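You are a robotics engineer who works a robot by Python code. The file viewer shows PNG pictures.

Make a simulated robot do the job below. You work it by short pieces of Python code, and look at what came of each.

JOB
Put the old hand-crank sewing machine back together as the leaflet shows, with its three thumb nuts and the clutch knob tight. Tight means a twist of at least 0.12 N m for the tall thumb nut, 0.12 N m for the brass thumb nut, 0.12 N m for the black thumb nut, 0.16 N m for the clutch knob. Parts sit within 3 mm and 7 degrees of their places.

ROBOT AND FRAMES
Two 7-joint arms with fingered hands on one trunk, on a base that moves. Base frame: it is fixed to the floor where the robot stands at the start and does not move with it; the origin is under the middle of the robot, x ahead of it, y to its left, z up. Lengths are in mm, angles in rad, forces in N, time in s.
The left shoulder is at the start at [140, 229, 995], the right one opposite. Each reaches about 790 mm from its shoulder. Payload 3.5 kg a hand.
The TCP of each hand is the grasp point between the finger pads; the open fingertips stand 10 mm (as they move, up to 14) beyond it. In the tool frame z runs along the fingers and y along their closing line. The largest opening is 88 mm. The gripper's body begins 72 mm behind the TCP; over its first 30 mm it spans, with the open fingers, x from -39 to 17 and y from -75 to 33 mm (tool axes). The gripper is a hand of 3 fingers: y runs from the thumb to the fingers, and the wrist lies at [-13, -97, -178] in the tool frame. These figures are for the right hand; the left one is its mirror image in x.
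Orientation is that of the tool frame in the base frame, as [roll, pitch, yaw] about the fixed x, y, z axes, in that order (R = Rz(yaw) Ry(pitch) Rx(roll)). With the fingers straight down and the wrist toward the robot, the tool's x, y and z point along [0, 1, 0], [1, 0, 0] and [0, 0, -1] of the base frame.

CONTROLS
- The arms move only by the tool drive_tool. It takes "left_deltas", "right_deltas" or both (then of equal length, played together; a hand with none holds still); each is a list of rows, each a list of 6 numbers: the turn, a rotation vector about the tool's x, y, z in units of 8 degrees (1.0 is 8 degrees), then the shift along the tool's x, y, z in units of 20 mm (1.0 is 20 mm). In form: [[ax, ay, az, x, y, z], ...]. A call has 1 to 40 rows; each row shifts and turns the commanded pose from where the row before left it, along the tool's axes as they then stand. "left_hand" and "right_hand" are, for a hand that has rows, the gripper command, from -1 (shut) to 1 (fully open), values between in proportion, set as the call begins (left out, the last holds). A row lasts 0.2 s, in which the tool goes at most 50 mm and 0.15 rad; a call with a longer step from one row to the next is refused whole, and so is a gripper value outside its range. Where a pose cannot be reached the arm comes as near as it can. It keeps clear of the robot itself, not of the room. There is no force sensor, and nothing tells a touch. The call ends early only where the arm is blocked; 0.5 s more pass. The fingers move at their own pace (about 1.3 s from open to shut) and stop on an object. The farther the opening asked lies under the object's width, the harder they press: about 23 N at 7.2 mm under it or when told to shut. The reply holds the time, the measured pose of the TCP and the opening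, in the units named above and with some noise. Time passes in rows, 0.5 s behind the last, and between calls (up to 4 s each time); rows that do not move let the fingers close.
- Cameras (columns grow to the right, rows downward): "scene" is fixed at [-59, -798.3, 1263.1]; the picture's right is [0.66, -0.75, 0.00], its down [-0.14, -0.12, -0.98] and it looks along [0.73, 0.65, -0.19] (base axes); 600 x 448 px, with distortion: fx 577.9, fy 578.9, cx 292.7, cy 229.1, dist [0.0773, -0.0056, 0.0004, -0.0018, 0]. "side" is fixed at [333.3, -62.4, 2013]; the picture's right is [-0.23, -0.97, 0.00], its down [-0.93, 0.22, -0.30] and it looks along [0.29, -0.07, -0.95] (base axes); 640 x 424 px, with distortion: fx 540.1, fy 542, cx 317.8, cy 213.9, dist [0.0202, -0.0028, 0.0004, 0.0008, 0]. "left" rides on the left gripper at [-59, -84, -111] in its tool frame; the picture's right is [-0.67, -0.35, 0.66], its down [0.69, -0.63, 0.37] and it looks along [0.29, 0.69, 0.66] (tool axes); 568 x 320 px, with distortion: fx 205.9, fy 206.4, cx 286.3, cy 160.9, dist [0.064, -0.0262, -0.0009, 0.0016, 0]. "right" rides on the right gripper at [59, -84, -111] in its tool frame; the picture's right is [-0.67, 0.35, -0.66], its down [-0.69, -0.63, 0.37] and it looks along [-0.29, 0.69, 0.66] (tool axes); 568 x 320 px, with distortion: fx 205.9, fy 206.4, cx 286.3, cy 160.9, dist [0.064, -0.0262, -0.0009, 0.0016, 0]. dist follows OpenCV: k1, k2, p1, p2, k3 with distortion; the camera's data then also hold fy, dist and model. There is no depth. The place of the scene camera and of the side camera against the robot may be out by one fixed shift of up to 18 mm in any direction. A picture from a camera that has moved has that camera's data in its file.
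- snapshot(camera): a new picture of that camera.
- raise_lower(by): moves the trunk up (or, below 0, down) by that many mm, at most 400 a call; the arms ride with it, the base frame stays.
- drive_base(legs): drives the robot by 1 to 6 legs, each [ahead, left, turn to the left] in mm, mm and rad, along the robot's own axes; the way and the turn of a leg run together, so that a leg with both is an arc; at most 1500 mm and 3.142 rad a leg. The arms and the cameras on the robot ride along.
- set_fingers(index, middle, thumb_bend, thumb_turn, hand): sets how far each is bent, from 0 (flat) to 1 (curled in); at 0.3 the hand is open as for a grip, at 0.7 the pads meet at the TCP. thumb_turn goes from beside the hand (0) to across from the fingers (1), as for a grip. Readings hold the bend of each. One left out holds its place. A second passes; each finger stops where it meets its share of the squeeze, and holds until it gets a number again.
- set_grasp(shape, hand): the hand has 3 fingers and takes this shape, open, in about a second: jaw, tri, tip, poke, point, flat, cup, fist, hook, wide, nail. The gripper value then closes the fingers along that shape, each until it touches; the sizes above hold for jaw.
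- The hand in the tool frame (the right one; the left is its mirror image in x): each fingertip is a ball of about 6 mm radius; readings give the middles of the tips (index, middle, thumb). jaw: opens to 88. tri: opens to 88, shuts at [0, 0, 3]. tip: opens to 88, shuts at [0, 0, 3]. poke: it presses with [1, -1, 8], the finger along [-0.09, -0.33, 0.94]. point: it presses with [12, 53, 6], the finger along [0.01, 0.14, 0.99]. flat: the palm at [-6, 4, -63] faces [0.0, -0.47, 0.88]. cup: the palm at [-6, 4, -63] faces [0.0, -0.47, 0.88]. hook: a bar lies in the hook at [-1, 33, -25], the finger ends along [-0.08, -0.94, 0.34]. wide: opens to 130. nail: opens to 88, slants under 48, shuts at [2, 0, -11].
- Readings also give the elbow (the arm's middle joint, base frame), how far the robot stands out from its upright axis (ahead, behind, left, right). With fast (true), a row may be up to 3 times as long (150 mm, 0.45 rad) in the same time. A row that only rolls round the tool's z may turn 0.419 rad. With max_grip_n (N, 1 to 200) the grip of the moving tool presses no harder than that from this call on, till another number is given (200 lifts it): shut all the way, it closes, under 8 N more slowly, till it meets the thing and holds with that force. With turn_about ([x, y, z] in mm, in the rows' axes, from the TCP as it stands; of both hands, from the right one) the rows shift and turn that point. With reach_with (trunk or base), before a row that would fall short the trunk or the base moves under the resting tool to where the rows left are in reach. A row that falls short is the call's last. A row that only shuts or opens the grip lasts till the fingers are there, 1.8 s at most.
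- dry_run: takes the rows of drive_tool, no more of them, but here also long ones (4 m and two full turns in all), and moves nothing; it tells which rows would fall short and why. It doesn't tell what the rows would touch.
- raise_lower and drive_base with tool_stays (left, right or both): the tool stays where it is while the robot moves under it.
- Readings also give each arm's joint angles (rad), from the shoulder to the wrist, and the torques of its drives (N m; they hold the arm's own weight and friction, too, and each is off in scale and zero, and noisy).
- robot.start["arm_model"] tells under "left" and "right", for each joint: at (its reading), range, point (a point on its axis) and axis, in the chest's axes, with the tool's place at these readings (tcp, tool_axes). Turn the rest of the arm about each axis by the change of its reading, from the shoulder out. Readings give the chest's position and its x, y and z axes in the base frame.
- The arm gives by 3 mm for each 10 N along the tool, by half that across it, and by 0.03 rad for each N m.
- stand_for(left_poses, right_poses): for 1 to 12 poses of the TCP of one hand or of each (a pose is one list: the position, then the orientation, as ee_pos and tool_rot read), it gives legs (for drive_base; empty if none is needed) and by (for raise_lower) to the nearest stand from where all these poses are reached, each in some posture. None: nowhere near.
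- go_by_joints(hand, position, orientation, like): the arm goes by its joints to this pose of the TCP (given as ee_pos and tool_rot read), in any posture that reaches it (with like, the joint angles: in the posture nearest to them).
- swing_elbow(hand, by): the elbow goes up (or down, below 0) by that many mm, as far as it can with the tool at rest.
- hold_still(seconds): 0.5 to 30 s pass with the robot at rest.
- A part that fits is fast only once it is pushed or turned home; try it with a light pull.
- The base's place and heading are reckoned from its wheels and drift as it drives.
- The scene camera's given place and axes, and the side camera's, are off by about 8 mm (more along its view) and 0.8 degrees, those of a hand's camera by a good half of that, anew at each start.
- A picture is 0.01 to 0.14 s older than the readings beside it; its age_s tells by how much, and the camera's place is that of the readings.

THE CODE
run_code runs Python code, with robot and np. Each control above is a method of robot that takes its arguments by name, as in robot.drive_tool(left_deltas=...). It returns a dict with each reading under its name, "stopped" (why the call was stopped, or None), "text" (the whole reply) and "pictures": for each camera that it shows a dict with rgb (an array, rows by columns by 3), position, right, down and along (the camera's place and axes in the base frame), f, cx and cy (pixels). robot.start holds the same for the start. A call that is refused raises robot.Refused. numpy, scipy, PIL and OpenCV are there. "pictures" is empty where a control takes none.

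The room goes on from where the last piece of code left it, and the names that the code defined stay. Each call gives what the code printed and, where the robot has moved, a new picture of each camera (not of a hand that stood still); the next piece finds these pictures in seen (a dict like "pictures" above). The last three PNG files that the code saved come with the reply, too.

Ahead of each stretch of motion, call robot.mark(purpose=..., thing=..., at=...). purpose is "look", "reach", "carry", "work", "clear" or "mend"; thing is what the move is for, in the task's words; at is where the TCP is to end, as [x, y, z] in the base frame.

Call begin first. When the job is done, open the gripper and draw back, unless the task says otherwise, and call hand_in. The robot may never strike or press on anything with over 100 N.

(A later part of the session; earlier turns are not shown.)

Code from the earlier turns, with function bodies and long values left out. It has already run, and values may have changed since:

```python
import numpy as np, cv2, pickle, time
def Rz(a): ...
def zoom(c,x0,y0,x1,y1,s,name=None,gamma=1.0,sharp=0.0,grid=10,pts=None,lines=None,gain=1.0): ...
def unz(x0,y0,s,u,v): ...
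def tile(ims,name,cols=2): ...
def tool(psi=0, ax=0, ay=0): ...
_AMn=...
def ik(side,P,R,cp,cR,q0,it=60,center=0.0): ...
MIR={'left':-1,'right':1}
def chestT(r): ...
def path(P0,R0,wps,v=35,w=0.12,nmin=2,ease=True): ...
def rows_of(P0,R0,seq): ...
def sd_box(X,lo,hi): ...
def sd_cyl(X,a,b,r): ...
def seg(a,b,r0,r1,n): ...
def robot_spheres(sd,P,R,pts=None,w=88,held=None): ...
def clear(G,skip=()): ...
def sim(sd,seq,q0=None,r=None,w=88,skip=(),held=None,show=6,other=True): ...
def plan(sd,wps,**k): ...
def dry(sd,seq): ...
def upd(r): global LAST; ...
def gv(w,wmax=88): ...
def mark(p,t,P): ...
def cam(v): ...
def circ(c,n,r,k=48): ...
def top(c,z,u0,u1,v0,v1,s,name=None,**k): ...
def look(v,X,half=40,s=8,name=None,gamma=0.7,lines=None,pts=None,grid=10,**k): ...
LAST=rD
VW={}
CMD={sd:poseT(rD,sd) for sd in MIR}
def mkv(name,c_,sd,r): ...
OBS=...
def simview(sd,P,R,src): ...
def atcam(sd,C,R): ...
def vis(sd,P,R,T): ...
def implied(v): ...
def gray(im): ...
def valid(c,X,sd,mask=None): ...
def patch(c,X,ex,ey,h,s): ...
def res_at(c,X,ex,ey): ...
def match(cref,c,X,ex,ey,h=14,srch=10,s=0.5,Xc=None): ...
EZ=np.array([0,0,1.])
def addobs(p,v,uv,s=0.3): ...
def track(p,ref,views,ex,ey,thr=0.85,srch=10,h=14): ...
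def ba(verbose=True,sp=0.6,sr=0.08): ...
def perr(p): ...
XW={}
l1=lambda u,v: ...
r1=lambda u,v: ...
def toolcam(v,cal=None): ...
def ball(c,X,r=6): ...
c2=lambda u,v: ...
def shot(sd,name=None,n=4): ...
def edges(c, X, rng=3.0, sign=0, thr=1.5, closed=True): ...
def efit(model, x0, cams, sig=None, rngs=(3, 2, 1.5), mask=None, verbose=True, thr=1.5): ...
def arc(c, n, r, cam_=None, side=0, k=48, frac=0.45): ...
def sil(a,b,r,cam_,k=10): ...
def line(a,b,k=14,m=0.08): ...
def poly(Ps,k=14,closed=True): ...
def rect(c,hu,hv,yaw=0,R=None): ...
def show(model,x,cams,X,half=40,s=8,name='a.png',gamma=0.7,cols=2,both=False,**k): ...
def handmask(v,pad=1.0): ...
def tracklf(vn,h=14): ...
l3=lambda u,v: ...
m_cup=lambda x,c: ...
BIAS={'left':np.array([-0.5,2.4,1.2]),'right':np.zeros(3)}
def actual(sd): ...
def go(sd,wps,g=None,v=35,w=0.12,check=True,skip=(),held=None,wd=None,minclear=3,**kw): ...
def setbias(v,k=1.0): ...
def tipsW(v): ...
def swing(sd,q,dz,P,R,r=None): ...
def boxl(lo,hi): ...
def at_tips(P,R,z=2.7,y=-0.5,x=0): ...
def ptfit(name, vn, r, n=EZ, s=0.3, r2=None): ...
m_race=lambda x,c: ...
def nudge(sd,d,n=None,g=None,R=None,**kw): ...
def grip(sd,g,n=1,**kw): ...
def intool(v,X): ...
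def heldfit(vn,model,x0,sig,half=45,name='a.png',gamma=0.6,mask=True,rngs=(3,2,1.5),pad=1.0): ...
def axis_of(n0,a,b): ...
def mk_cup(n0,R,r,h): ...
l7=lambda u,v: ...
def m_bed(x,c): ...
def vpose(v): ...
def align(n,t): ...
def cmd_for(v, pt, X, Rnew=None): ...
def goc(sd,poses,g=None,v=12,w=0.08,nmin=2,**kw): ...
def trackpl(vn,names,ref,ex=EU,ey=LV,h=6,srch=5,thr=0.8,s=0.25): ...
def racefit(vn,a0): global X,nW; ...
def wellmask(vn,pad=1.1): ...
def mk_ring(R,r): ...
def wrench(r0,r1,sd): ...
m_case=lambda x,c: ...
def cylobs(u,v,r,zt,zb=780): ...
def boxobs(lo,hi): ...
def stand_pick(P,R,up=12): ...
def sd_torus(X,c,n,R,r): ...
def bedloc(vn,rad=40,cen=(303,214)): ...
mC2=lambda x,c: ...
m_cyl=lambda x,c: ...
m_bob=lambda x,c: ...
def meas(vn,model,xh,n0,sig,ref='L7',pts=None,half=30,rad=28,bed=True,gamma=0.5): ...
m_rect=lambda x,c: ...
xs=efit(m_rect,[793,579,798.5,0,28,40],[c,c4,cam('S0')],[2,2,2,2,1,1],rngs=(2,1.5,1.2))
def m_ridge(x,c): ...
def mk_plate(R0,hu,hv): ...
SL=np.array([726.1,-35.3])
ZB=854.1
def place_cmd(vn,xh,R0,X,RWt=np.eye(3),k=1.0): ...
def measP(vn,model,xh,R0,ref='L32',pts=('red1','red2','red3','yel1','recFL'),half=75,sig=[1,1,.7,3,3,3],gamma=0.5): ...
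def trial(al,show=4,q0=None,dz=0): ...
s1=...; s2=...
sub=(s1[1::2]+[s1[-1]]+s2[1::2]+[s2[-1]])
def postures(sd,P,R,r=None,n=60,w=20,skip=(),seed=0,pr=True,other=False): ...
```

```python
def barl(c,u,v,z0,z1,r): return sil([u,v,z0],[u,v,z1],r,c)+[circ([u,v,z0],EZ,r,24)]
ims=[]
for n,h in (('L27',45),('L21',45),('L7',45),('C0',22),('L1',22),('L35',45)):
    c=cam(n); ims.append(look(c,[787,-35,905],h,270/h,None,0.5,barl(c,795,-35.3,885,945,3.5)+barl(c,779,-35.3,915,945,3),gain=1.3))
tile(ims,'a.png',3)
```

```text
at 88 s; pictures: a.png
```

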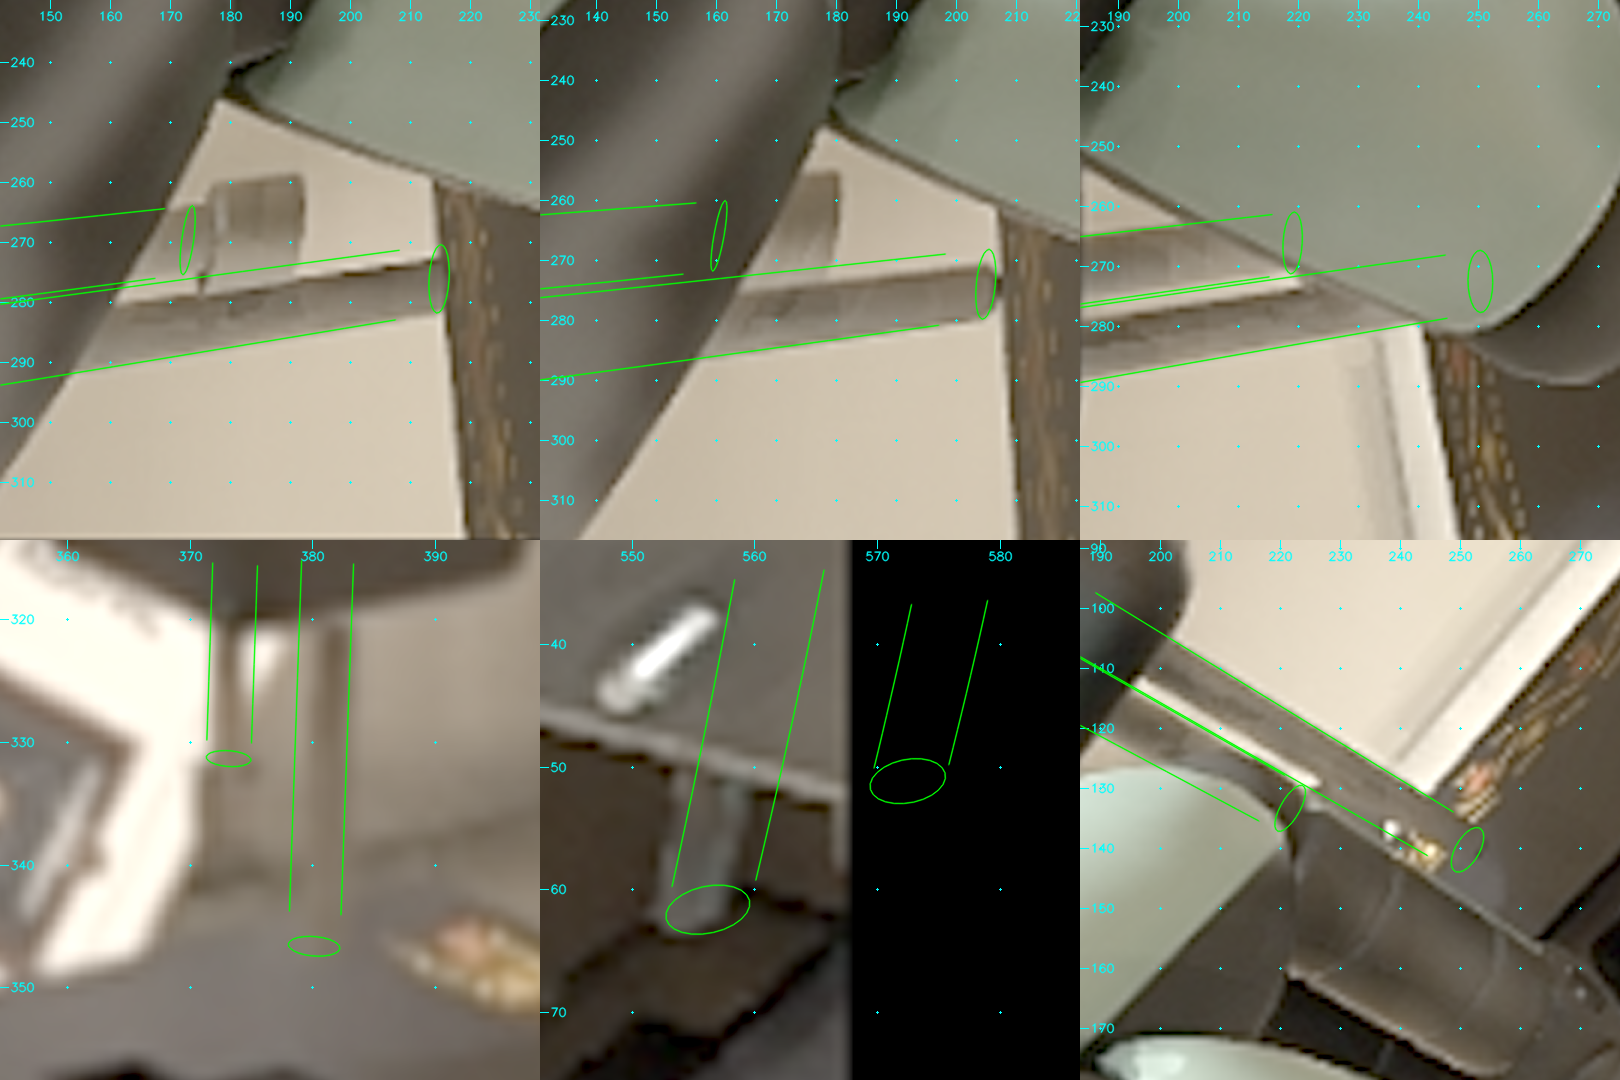

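```python
SHAPE={'left':'tip','right':'jaw'}
def hand_spheres(sd,w=88):
    m=MIR[sd]; h=w/2+5.6; G={}; k=np.clip(w/88,0,1.3); two=SHAPE[sd] in('jaw','tri','wide')
    fing=((5,7),(-9,-15)) if two else ((0,7),)
    G['tips']=np.array([[x0,h,3,6] for x0,_ in fing]+[[0,-h,2.5,6.8]],float); f=[]
    for x0,x1 in fing:
        d=[x0*0.8+x1*0.2,h+11-9*k,-6-4*k]; p=[x0*0.45+x1*0.55,32+18*k,-26-6*k]; b=[x1,18,-65]
        f+=[seg([x0,h,3],d,6,7.5,3)[1:],seg(d,p,7,8,4),seg(p,b,7.5,8.5,6)]
    if not two: f+=[seg([-15,18,-65],[-14,27,-37],8.5,8,5),seg([-14,27,-37],[-10,10,-29],8,7.5,4),seg([-10,10,-29],[-7,-3,-43],7,6,4)]
    f+=[seg([0,-h,2.5],[0,-h-7+10*k,-12],6.8,8.5,3)[1:],seg([0,-h-7+10*k,-12],[3,-24-14*k,-43],7.5,10,5),seg([3,-24-14*k,-43],[5,-27,-80],11,14,6)]
    G['fingers']=np.vstack(f)
    G['palm']=np.vstack([seg([x,12,-68],[x,-25,-100],13,14,5) for x in (-10,-2,6)]+[seg([x,-28,-88],[x,-38,-100],15,15,2) for x in (-22,-10,3)])
    ang=np.linspace(0,2*np.pi,10,endpoint=False); e1=np.array([1,0,0.]); e2=np.array([0,0.8,-0.6])
    G['flange']=np.vstack([np.c_[np.array([-13,-50,-116.])+25*(np.outer(np.cos(ang),e1)+np.outer(np.sin(ang),e2)),np.full(10,14)],[[-13,-72,-145,42]]])
    G['cam']=np.vstack([[[62,-91,-118,20]],seg([55,-88,-122],[10,-70,-130],9,10,5),seg([60,-100,-130],[20,-95,-145],5,5,4)])
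    for g in G.values(): g[:,0]*=m
    return G
OBS['bars']=lambda X:np.minimum(np.minimum(sd_cyl(X,[796.5,-35.3,946],[796.5,-35.3,884],3.2),sd_cyl(X,[780.5,-35.3,946],[780.5,-35.3,910],3.2)),sd_box(X,[775,-43,901],[786,-30,913]))
OBS['spring']=cylobs(692,503,5.5,811)
for al in (42,46,50):
    for nm,P,R,sk,w_ in (('place',[788,-35.3,854],tool(-90,0,al),('bed','plinth'),10),('lifted',[788,-35.3,864],tool(-90,0,al),('bed','plinth'),10),('plate lifted',[788,-35.3,861],tool(-90,0,al),('bed','plinth'),56),('pick',[637,549,796],tool(98,0,al),('dog',),24),('pick plate',[707,594,799],tool(90,0,al),('nplate',),60)):
        cl=clear(robot_spheres('left',np.array(P,float),R,None,w_),sk); print(al,nm,[(k,round(v)) for k,v in sorted(cl.items(),key=lambda kv:kv[1])[:4]])
Lk=(np.array([700,608,842.]),tool(35))
s1=plan('left',[([716,-30,890],tool(0)),([705,120,905],tool(-10)),([715,430,885],tool(15)),Lk],v=40); q,_,_=sim('left',s1,w=26,skip=('slideknob','bed')); dry('left',s1)
s2=path(*Lk,[([665,570,845],tool(75,0,25)),([637,549,815],tool(98,0,46)),([637,549,797],tool(98,0,46))]); q,_,Q=sim('left',s2,q,w=26,skip=('dog',)); print(Q.min(0),Q.max(0))
s3=path(*s2[-1],[([637,549,860],tool(98,0,46)),([660,450,890],tool(40,0,35)),([690,280,905],tool(-30,0,35)),([720,80,900],tool(-85,0,46)),([745,-35,880],tool(-90,0,46)),([787,-35,866],tool(-90,0,46))],w=0.14); q,_,Q=sim('left',s3,q,w=12,skip=('dog','table','bed')); print(Q.min(0),Q.max(0))
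```

```text
42 place [(('palm', 'head'), 1), (('fingers', 'bars'), 8), (('palm', 'bars'), 12), (('flange', 'head'), 17)]
42 lifted [(('palm', 'head'), -3), (('fingers', 'bars'), 0), (('palm', 'bars'), 14), (('fingers', 'head'), 14)]
42 plate lifted [(('palm', 'head'), -2), (('fingers', 'bars'), 3), (('palm', 'bars'), 13), (('flange', 'head'), 17)]
42 pick [(('tips', 'table'), 0), (('fingers', 'table'), 3), (('fingers', 'bnut'), 7), (('tips', 'bnut'), 18)]
42 pick plate [(('tips', 'table'), 3), (('fingers', 'table'), 6), (('cam', 'fplate'), 27), (('cam', 'leaflet'), 32)]
46 place [(('palm', 'head'), 7), (('fingers', 'bars'), 11), (('palm', 'bars'), 16), (('palm', 'slideknob'), 22)]
46 lifted [(('fingers', 'bars'), 2), (('palm', 'head'), 3), (('palm', 'bars'), 17), (('tips', 'bars'), 17)]
46 plate lifted [(('palm', 'head'), 4), (('fingers', 'bars'), 5), (('palm', 'bars'), 16), (('fingers', 'head'), 20)]
46 pick [(('tips', 'table'), 0), (('fingers', 'table'), 3), (('fingers', 'bnut'), 7), (('cam', 'fplate'), 14)]
46 pick plate [(('tips', 'table'), 3), (('fingers', 'table'), 6), (('cam', 'fplate'), 19), (('cam', 'leaflet'), 25)]
50 place [(('fingers', 'bars'), 12), (('palm', 'head'), 14), (('palm', 'slideknob'), 18), (('palm', 'bars'), 20)]
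50 lifted [(('fingers', 'bars'), 4), (('palm', 'head'), 9), (('tips', 'bars'), 17), (('palm', 'bars'), 20)]
50 plate lifted [(('fingers', 'bars'), 6), (('palm', 'head'), 10), (('palm', 'bars'), 20), (('fingers', 'head'), 24)]
50 pick [(('tips', 'table'), 0), (('fingers', 'table'), 3), (('cam', 'fplate'), 5), (('fingers', 'bnut'), 6)]
50 pick plate [(('tips', 'table'), 3), (('fingers', 'table'), 6), (('cam', 'fplate'), 11), (('cam', 'leaflet'), 19)]
left 18 rows ikerr 0.1 q [-0.14  0.96  0.26  1.71  0.98 -1.29  1.01] elbow [ 329.  526. 1017.] | upper/chest 2@0, fingers/head 9@1, elbow/column 11@0, fingers/bars 11@0, fore/handle 13@17, palm/head 14@0
dry: every row is in reach
left 13 rows ikerr 0.0 q [ 0.52  0.3   0.51  1.15  0.32 -2.76  1.95] elbow [505. 356. 935.] | tips/table 1@12, fingers/table 4@12, fingers/bnut 7@12, cam/fplate 15@12, upper/chest 16@11, fingers/spring 16@12
[-0.12  0.28  0.1   1.15  0.31 -2.81  1.11] [ 0.53  0.96  0.54  1.79  0.96 -1.39  2.08]
left 31 rows ikerr 0.1 q [ 0.8   0.4  -1.03  1.77  0.54 -1.01 -0.12] elbow [570. 331. 978.] | fingers/bars 1@30, palm/head 4@30, upper/chest 15@30, fingers/head 15@30, tips/bars 16@30, fingers/slideknob 18@28
[ 0.07  0.19 -1.03  1.23  0.01 -2.75 -0.12] [ 0.8   0.77  0.68  2.48  0.61 -1.01  1.82]
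at 88 s; pictures: scene, side
```

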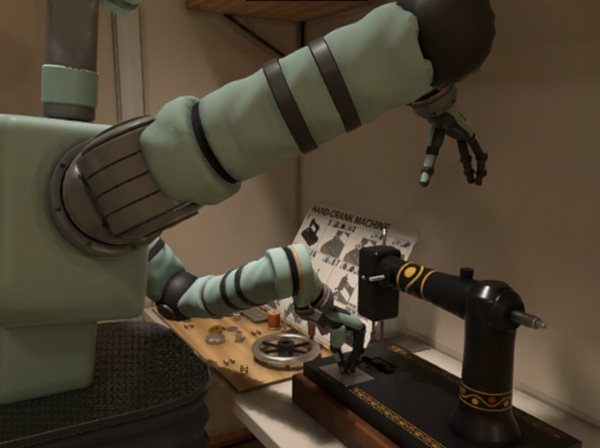

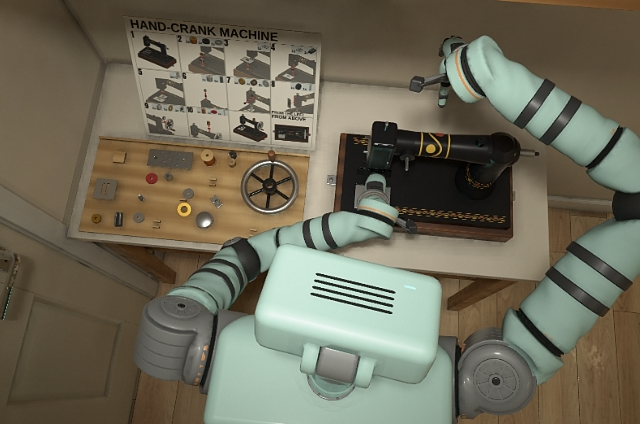

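```python
mark('clear','slide plate',[712,-25,885])
SHAPE['left']='jaw'
r=grip('left',gv(20),quiet=True)
r=nudge('left',[-9,4,20],2); shot('left','L36',4); trackpl('L36',('red1','red2','red3','yel1'),'L32',h=5); ba(False)
cL=cam('L36'); cL['mask']=handmask('L36',1.1); x_=efit(m_rect,[*SL,ZB,0,xs[4],xs[5]],[cL],[1,1,1,1,.05,.05],rngs=(2,1.5,1.2))
mark('reach','feed dog (step 4)',Lk[0])
BIAS['left']=np.array([-2.0,0.5,1.5])
r=go('left',[([700,120,905],tool(-10)),([715,430,885],tool(15)),Lk],v=42,skip=('bed','slideknob','chest'),g=gv(26))
if r:
    shot('left','L37',8); tracklf('L37'); ba(False)
    zoom(cam('L37'),260,100,568,320,4.8,'a.png',0.6,0.3,20); top('L37',799.2,610,745,525,630,9,'b.png',gamma=0.6)
```

```text
NOTE ["left joints allow a turn about the tool's z of: [5.585, -0.349]"]
tips [[-4.8, 15.4, 3.3], [9.6, 16.6, 3.0], [-0.2, -17.5, 2.0]] [0.61, 0.61, 0.58, 1.0]
NOTE ["left joints allow a turn about the tool's z of: [5.76, -0.175]"]
left P [713.9 -34.9 879.8] err [-3.8 -0.9  0.5] rot [-0.  -0.3 -0. ] w 21.7 q [ 0.68  0.   -0.9   1.81  0.66 -2.3   1.92] elb [528. 227. 940.] stop None
L36 ee-cmd [-3.8 -0.9  0.5] cam-cmd [-3.7 -1.4  0.5] rot [ 0.   -0.23  0.  ]
L36 tracked ['red1', 'red2', 'red3', 'yel1']
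fit [725.1  -35.15 853.82  -0.18  27.74  39.85] +- [0.36 0.18 0.65 0.32 0.05 0.05] n 41 med px 0.07
left 17 rows ikerr 0.1 q [-0.14  0.98  0.25  1.71  0.98 -1.29  1.02] elbow [ 328.  529. 1020.] | fore/handle 12@16, fingers/head 15@0, elbow/column 17@0, fingers/bars 22@0
NOTE ["left joints allow a turn about the tool's z of: [2.443, -2.443]"]
left P [698.1 608.4 843.3] err [-3.9  0.9  2.8] rot [ 0.1 -0.4 -0.1] w 24.8 q [-0.17  0.98  0.26  1.74  0.98 -1.27  1.03] elb [ 324.  530. 1025.] stop None
L37 ee-cmd [-3.9  0.9  2.8] cam-cmd [-4.   0.5  1.7] rot [-0.   -0.4  -0.14]
L37 leaflet patches 0
at 95 s; pictures: scene, left, side, a.png, b.png
```

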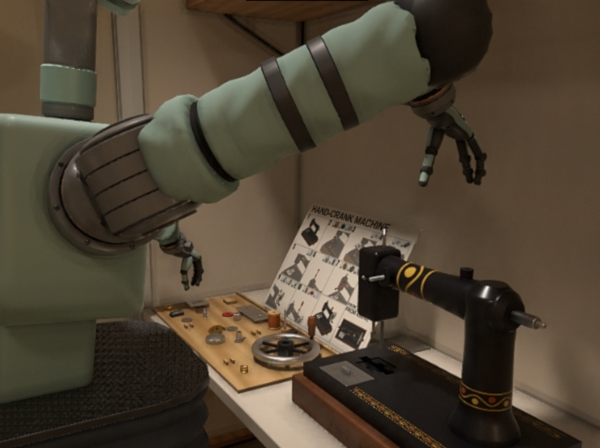

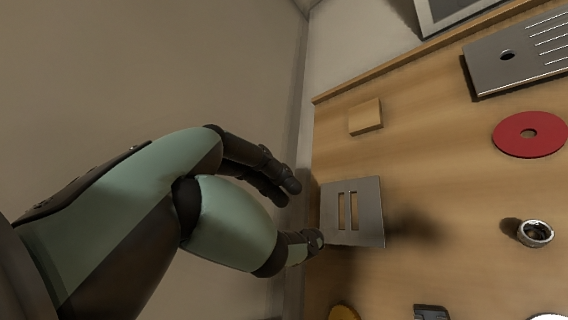

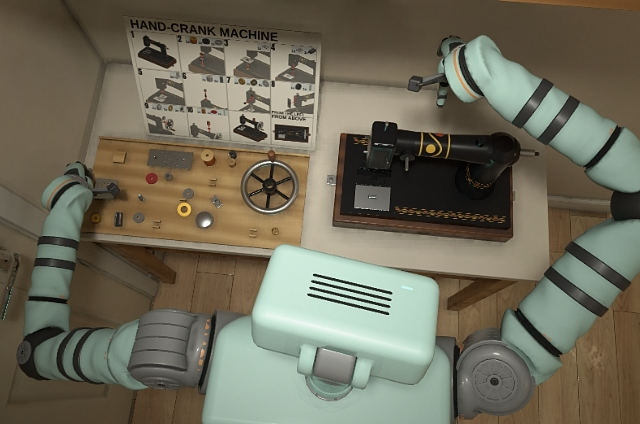

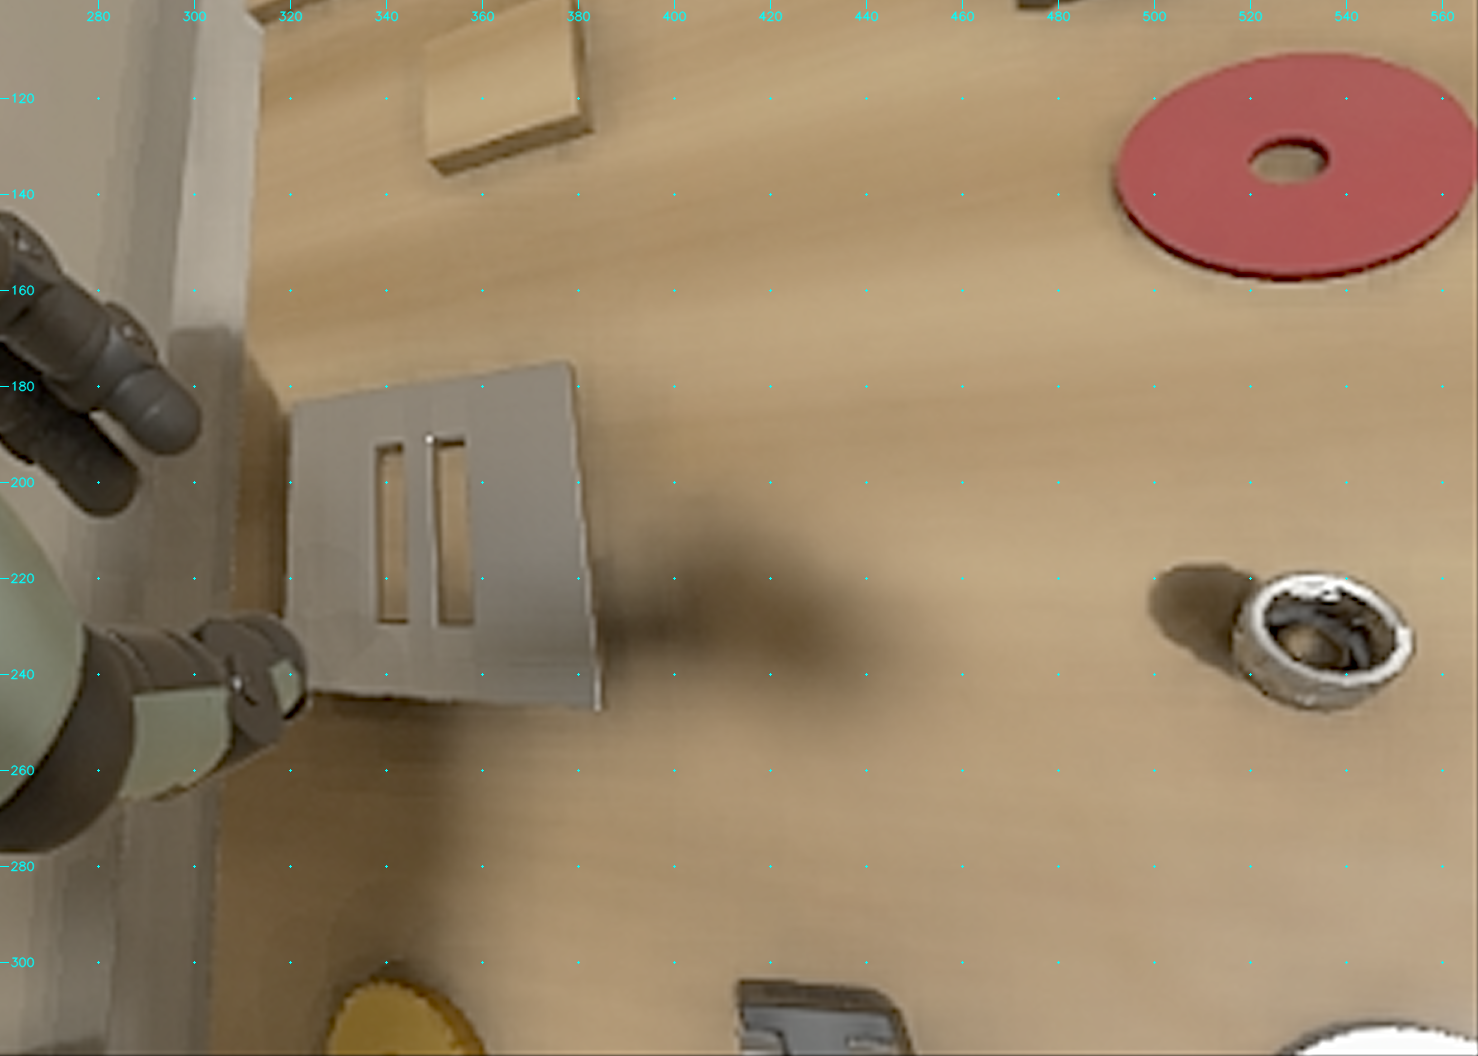

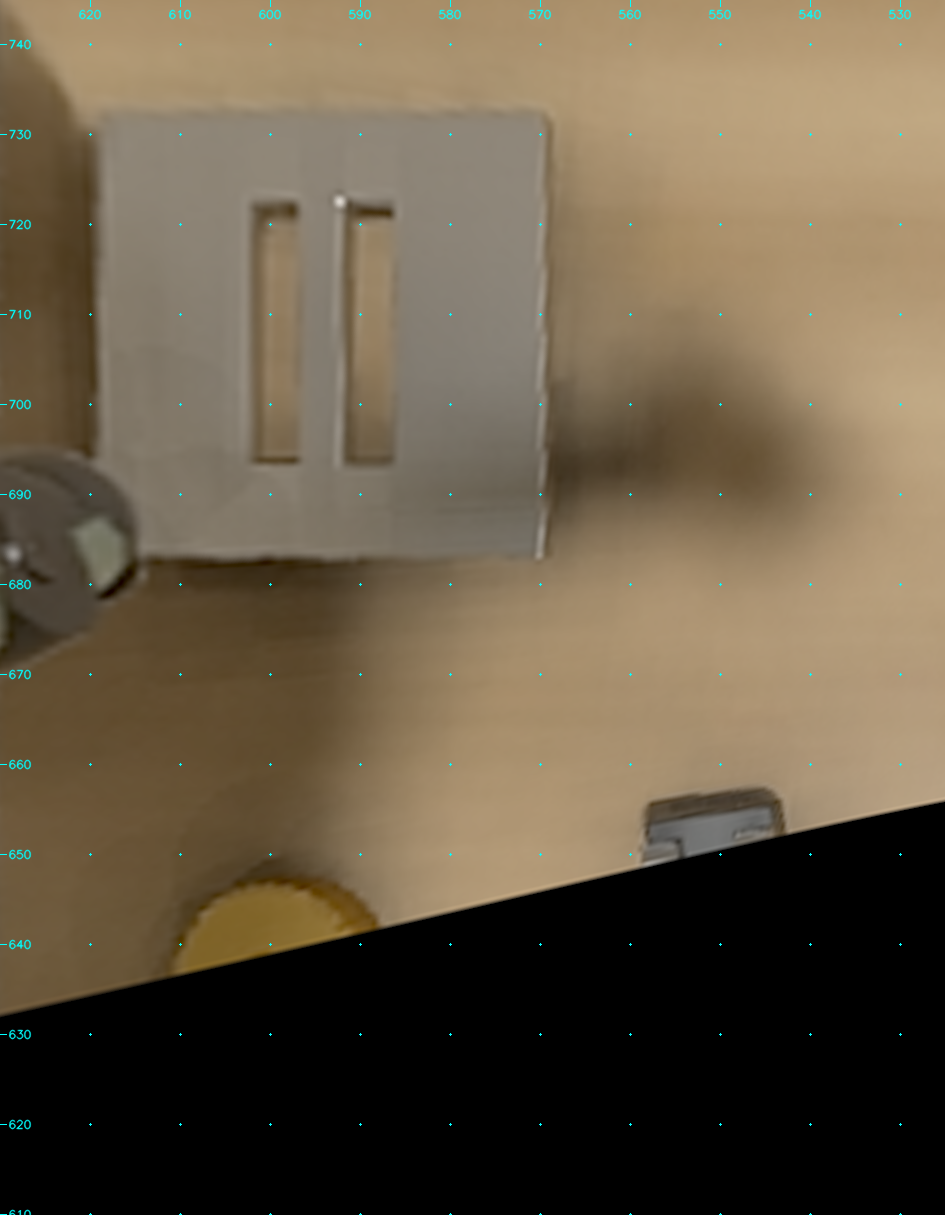

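```python
r=upd(robot.set_grasp(shape='tip',hand='left')); SHAPE['left']='tip'
r=go('left',[([648,556,838],tool(70,0,14))],g=gv(26),wd=50,w=0.14)
if r:
    shot('left','L38',8); tracklf('L38')
    tile([top('L38',797,610,665,525,580,13,gamma=0.55),look('L38',[638,549,795],36,10,None,0.55)],'a.png')
    zoom(cam('L38'),200,0,568,320,3.5,'b.png',0.6,0.3,20)
```

```text
left 6 rows ikerr 0.1 q [ 0.02  0.73  0.14  1.91  0.93 -2.35  1.97] elbow [363. 479. 959.] | upper/chest 18@5, fore/handle 21@0, tips/dog 29@4, tips/nplate 30@3
NOTE ["left joints allow a turn about the tool's z of: [5.585, -1.92]"]
left P [647.2 554.2 838.9] err [-2.8 -1.3  2.4] rot [-0.1 -0.4  0.2] w 24.9 q [ 0.01  0.7   0.17  1.94  0.91 -2.36  1.96] elb [362. 472. 954.] stop None
L38 ee-cmd [-2.8 -1.3  2.4] cam-cmd [-2.7 -1.1  1.5] rot [-0.18 -0.46  0.22]
L38 leaflet patches 0
at 98 s; pictures: scene, left, side, a.png, b.png
```

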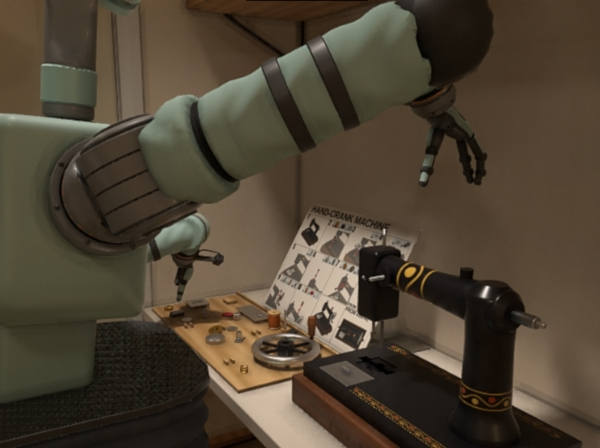

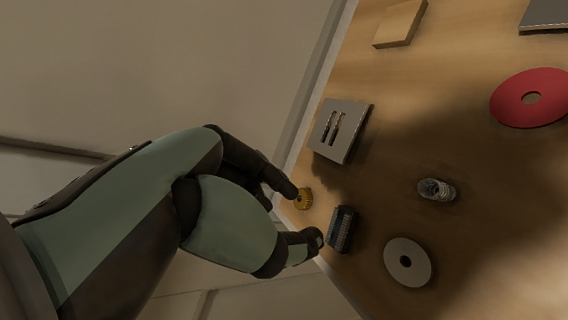

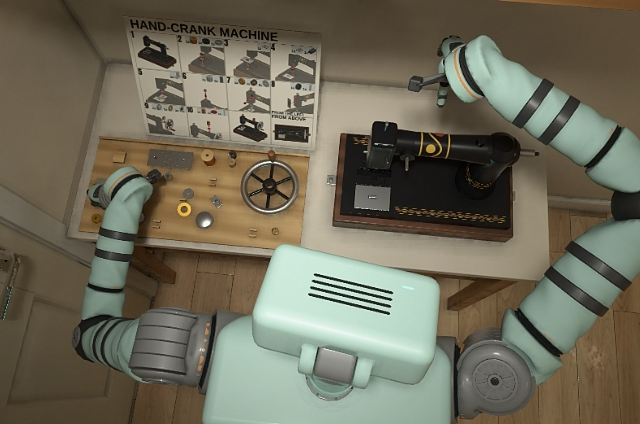

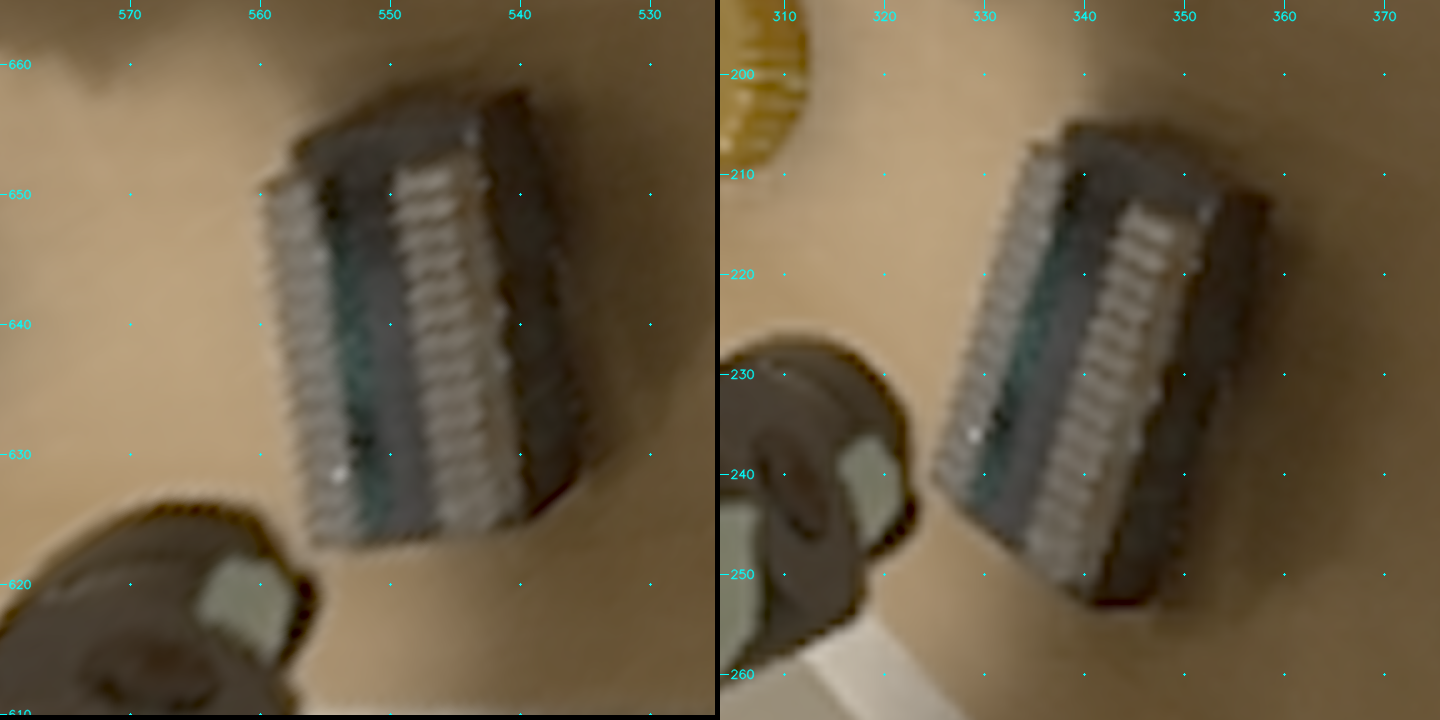

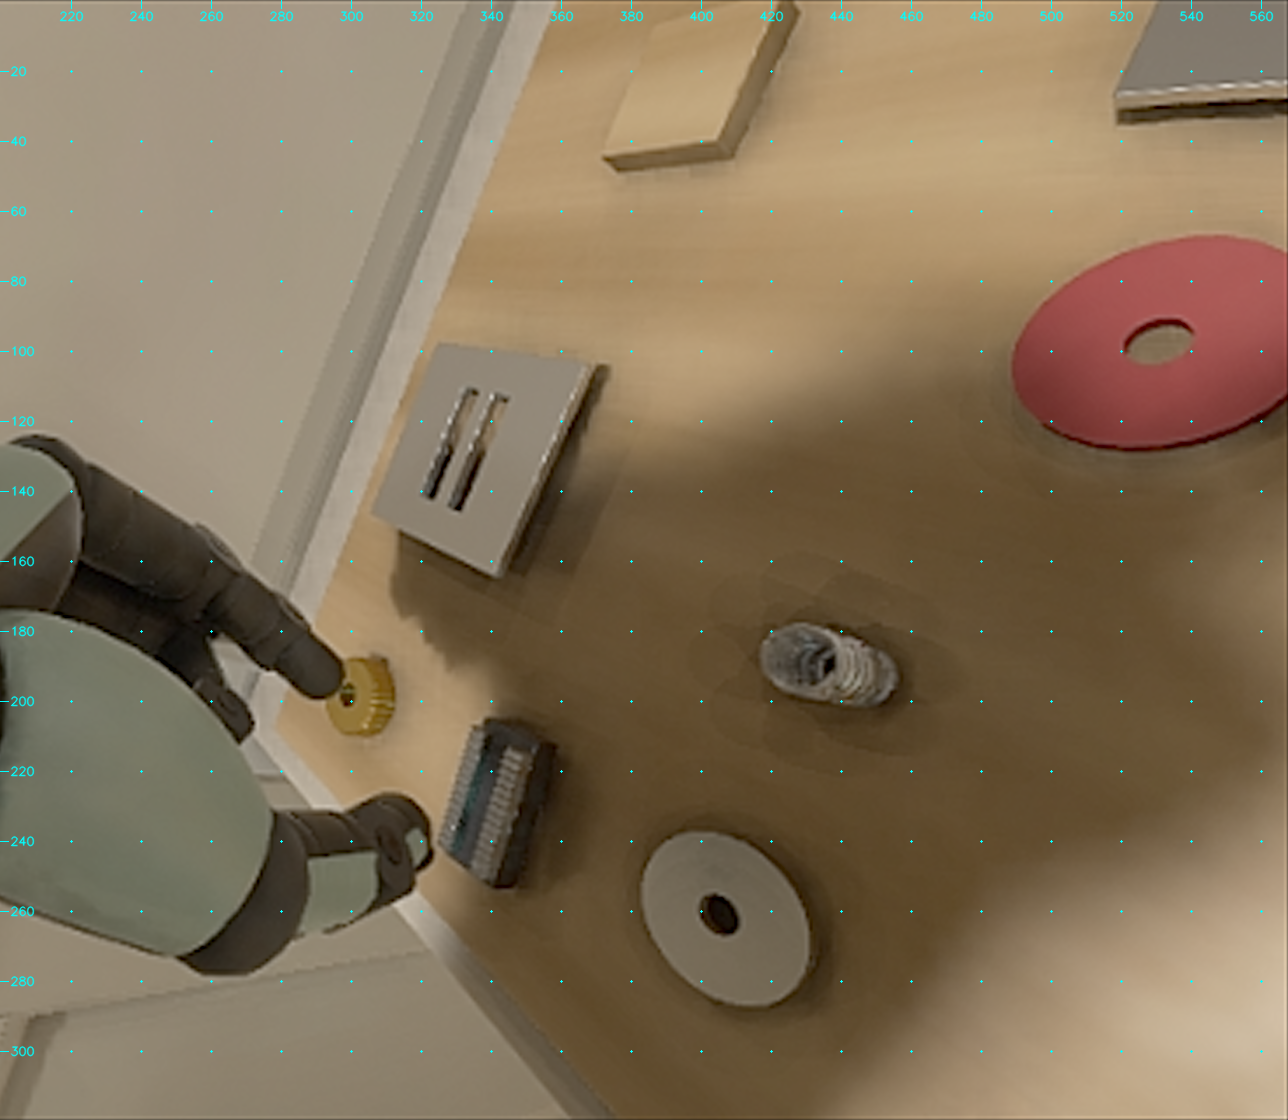

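```python
m_disc=lambda x,c:[circ(x[:3],EZ,x[3],64),circ(x[:3],EZ,x[4],24)]
def mcam(n,pad=1.1):
    c=cam(n); c['mask']=handmask(n,pad) if VW[n]['sd'] in MIR else None; return c
xf=efit(m_disc,[*XW['felt'],14.5,3],[mcam(n) for n in ('L3','L29','L30','L37','L38')],rngs=(4,2,1.5))
xd=efit(m_disc,[*XW['discA'],13,3.3],[mcam(n) for n in ('L3','L4','L5','L6','L38')],rngs=(4,2,1.5))
XW['felt']=xf[:3].copy(); XW['discA']=xd[:3].copy()
for n in ('L3','L29','L30','L31','L37','L38'): ptfit('felt',n,xf[3],r2=xf[4])
for n in ('L3','L4','L5','L6','L38'): ptfit('discA',n,xd[3],r2=xd[4])
a37=lambda u,v: unz(260,100,4.8,u,v); a38=lambda u,v: unz(200,0,3.5,u,v)
for n,p,q_ in (('npBR',a37(570,362),a38(592,360)),('npFR',a37(597,709),a38(494,576)),('npBL',a37(292,404),a38(437,343)),('rsFL',a37(427,158),a38(603,158)),('rsFR',a37(577,112),a38(718,143))):
    addobs(n,'L37',p,0.35); addobs(n,'L38',q_,0.35)
ba(False)
for n in ('felt','discA','npBR','npFR','npBL','rsFL','rsFR'): perr(n)
def dogcurves(X,R,c,L=17,W=7,H=6,hr=3,Lr=14):
    P=lambda a,b,h:X+R@np.array([a,b,h]); e=(c['position']-X)@R; su,sv=np.sign(e[0]),np.sign(e[1])
    return [line(P(-L,sv*W,-H),P(L,sv*W,-H)),line(P(su*L,-W,-H),P(su*L,W,-H),8),line(P(-Lr,-sv*W,hr),P(Lr,-sv*W,hr)),line(P(-Lr,sv*W,0),P(Lr,sv*W,0)),line(P(-Lr,sv*(W-4),hr),P(Lr,sv*(W-4),hr)),line(P(-Lr,-sv*(W-4),hr),P(Lr,-sv*(W-4),hr)),
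            line(P(-su*L,sv*W,-H),P(-su*L,sv*W,0),6),line(P(su*L,-sv*W,-H),P(su*L,-sv*W,0),6),line(P(-su*Lr,-W,hr),P(-su*Lr,W,hr),8)]
m_dog=lambda x,c:dogcurves(x[:3],Rz(x[3]),c,x[4],x[5],x[6],x[7])
cs_=[mcam('L38'),mcam('L37'),cam('R0'),cam('L0')]
xg=efit(m_dog,[639,548.5,794,7,17,7,6,3],cs_[:2]+[cam('S0')],[2,2,.7,3,.3,.3,.5,.5],rngs=(2,1.5,1.2)); show(m_dog,xg,cs_,xg[:3],[32,45,18,12],11,'a.png',0.55)
```

```text
fit [747.64 492.9  789.45  14.26   3.06] +- [0.07 0.05 0.2  0.05 0.06] n 417 med px 0.31
fit [647.65 505.51 790.33  12.94   3.13] +- [0.07 0.1  0.11 0.06 0.07] n 354 med px 0.24
felt [747.6 493.  790. ] +- [0.3 0.3 0.7] {'L0': [-0.2, 0.1], 'R0': [0.0, -0.1], 'S0': [-0.0, -0.1], 'C0': [0.0, -0.1], 'L3': [0.1, 0.0], 'L29': [0.0, 0.0], 'L30': [-0.0, 0.0], 'L31': [-0.0, -0.0], 'L37': [-0.1, -0.2], 'L38': [0.1, 0.3]}
discA [647.7 505.5 790.2] +- [0.3 0.3 0.6] {'L0': [-0.5, -0.0], 'R0': [-0.4, -0.2], 'S0': [0.5, 0.3], 'C0': [-0.0, -0.2], 'L3': [-0.0, 0.1], 'L4': [0.0, -0.0], 'L5': [0.1, -0.0], 'L6': [-0.0, -0.1], 'L38': [-0.0, -0.1]}
npBR [733.8 570.4 796.7] +- [0.5 0.8 1.3] {'L37': [-0.2, -0.4], 'L38': [0.1, 0.5]}
npFR [683.4 570.9 797.4] +- [0.4 0.7 1.3] {'L37': [0.0, 0.1], 'L38': [0.0, -0.2]}
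npBL [732.9 619.9 798.1] +- [0.6 1.3 1.5] {'L37': [-0.0, -0.0], 'L38': [0.0, 0.0]}
rsFL [779.8 593.7 794.2] +- [0.8 1.  1.3] {'L37': [0.2, 0.3], 'L38': [-0.1, -0.3]}
rsFR [779.7 566.3 794. ] +- [0.8 0.7 1.2] {'L37': [0.2, 0.5], 'L38': [-0.1, -0.3]}
fit [639.91 548.53 793.33   7.28  16.79   7.2    5.56   2.46] +- [0.27 0.3  0.52 0.79 0.22 0.13 0.41 0.36] n 185 med px 0.40
at 98 s; pictures: a.png
```

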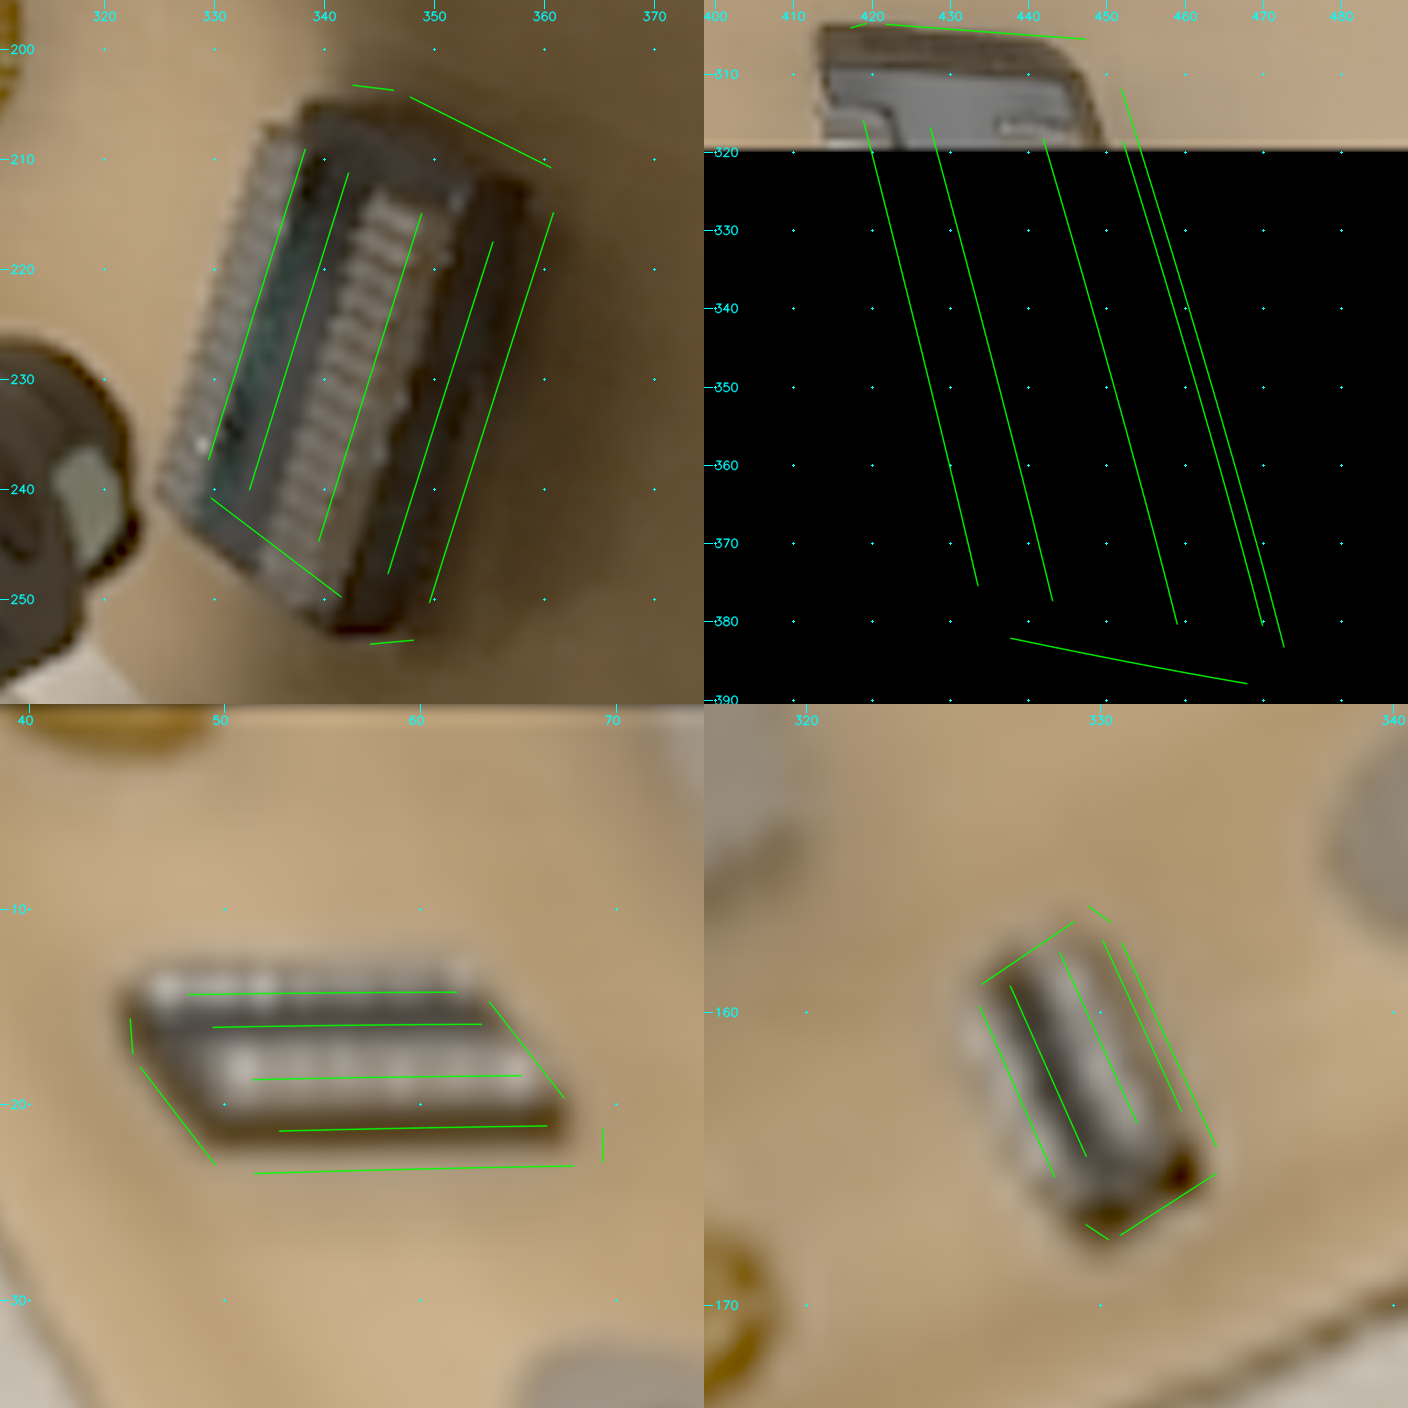

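```python
cs_=[mcam('L38'),mcam('L37'),cam('R0'),cam('L0')]
xg=efit(m_dog,[639,550.5,794.6,7,17,7,6,3],cs_[:2],[2,2,.7,3,.3,.3,.5,.5],rngs=(1.5,1.2,1.0)); show(m_dog,xg,cs_[:2],[648,550,794],[36,45],10,'a.png',0.55)
```

```text
fit [639.26 550.3  794.95   7.24  17.17   7.17   6.44   3.61] +- [0.26 0.35 0.53 0.72 0.16 0.11 0.41 0.3 ] n 97 med px 0.12
at 98 s; pictures: a.png
```

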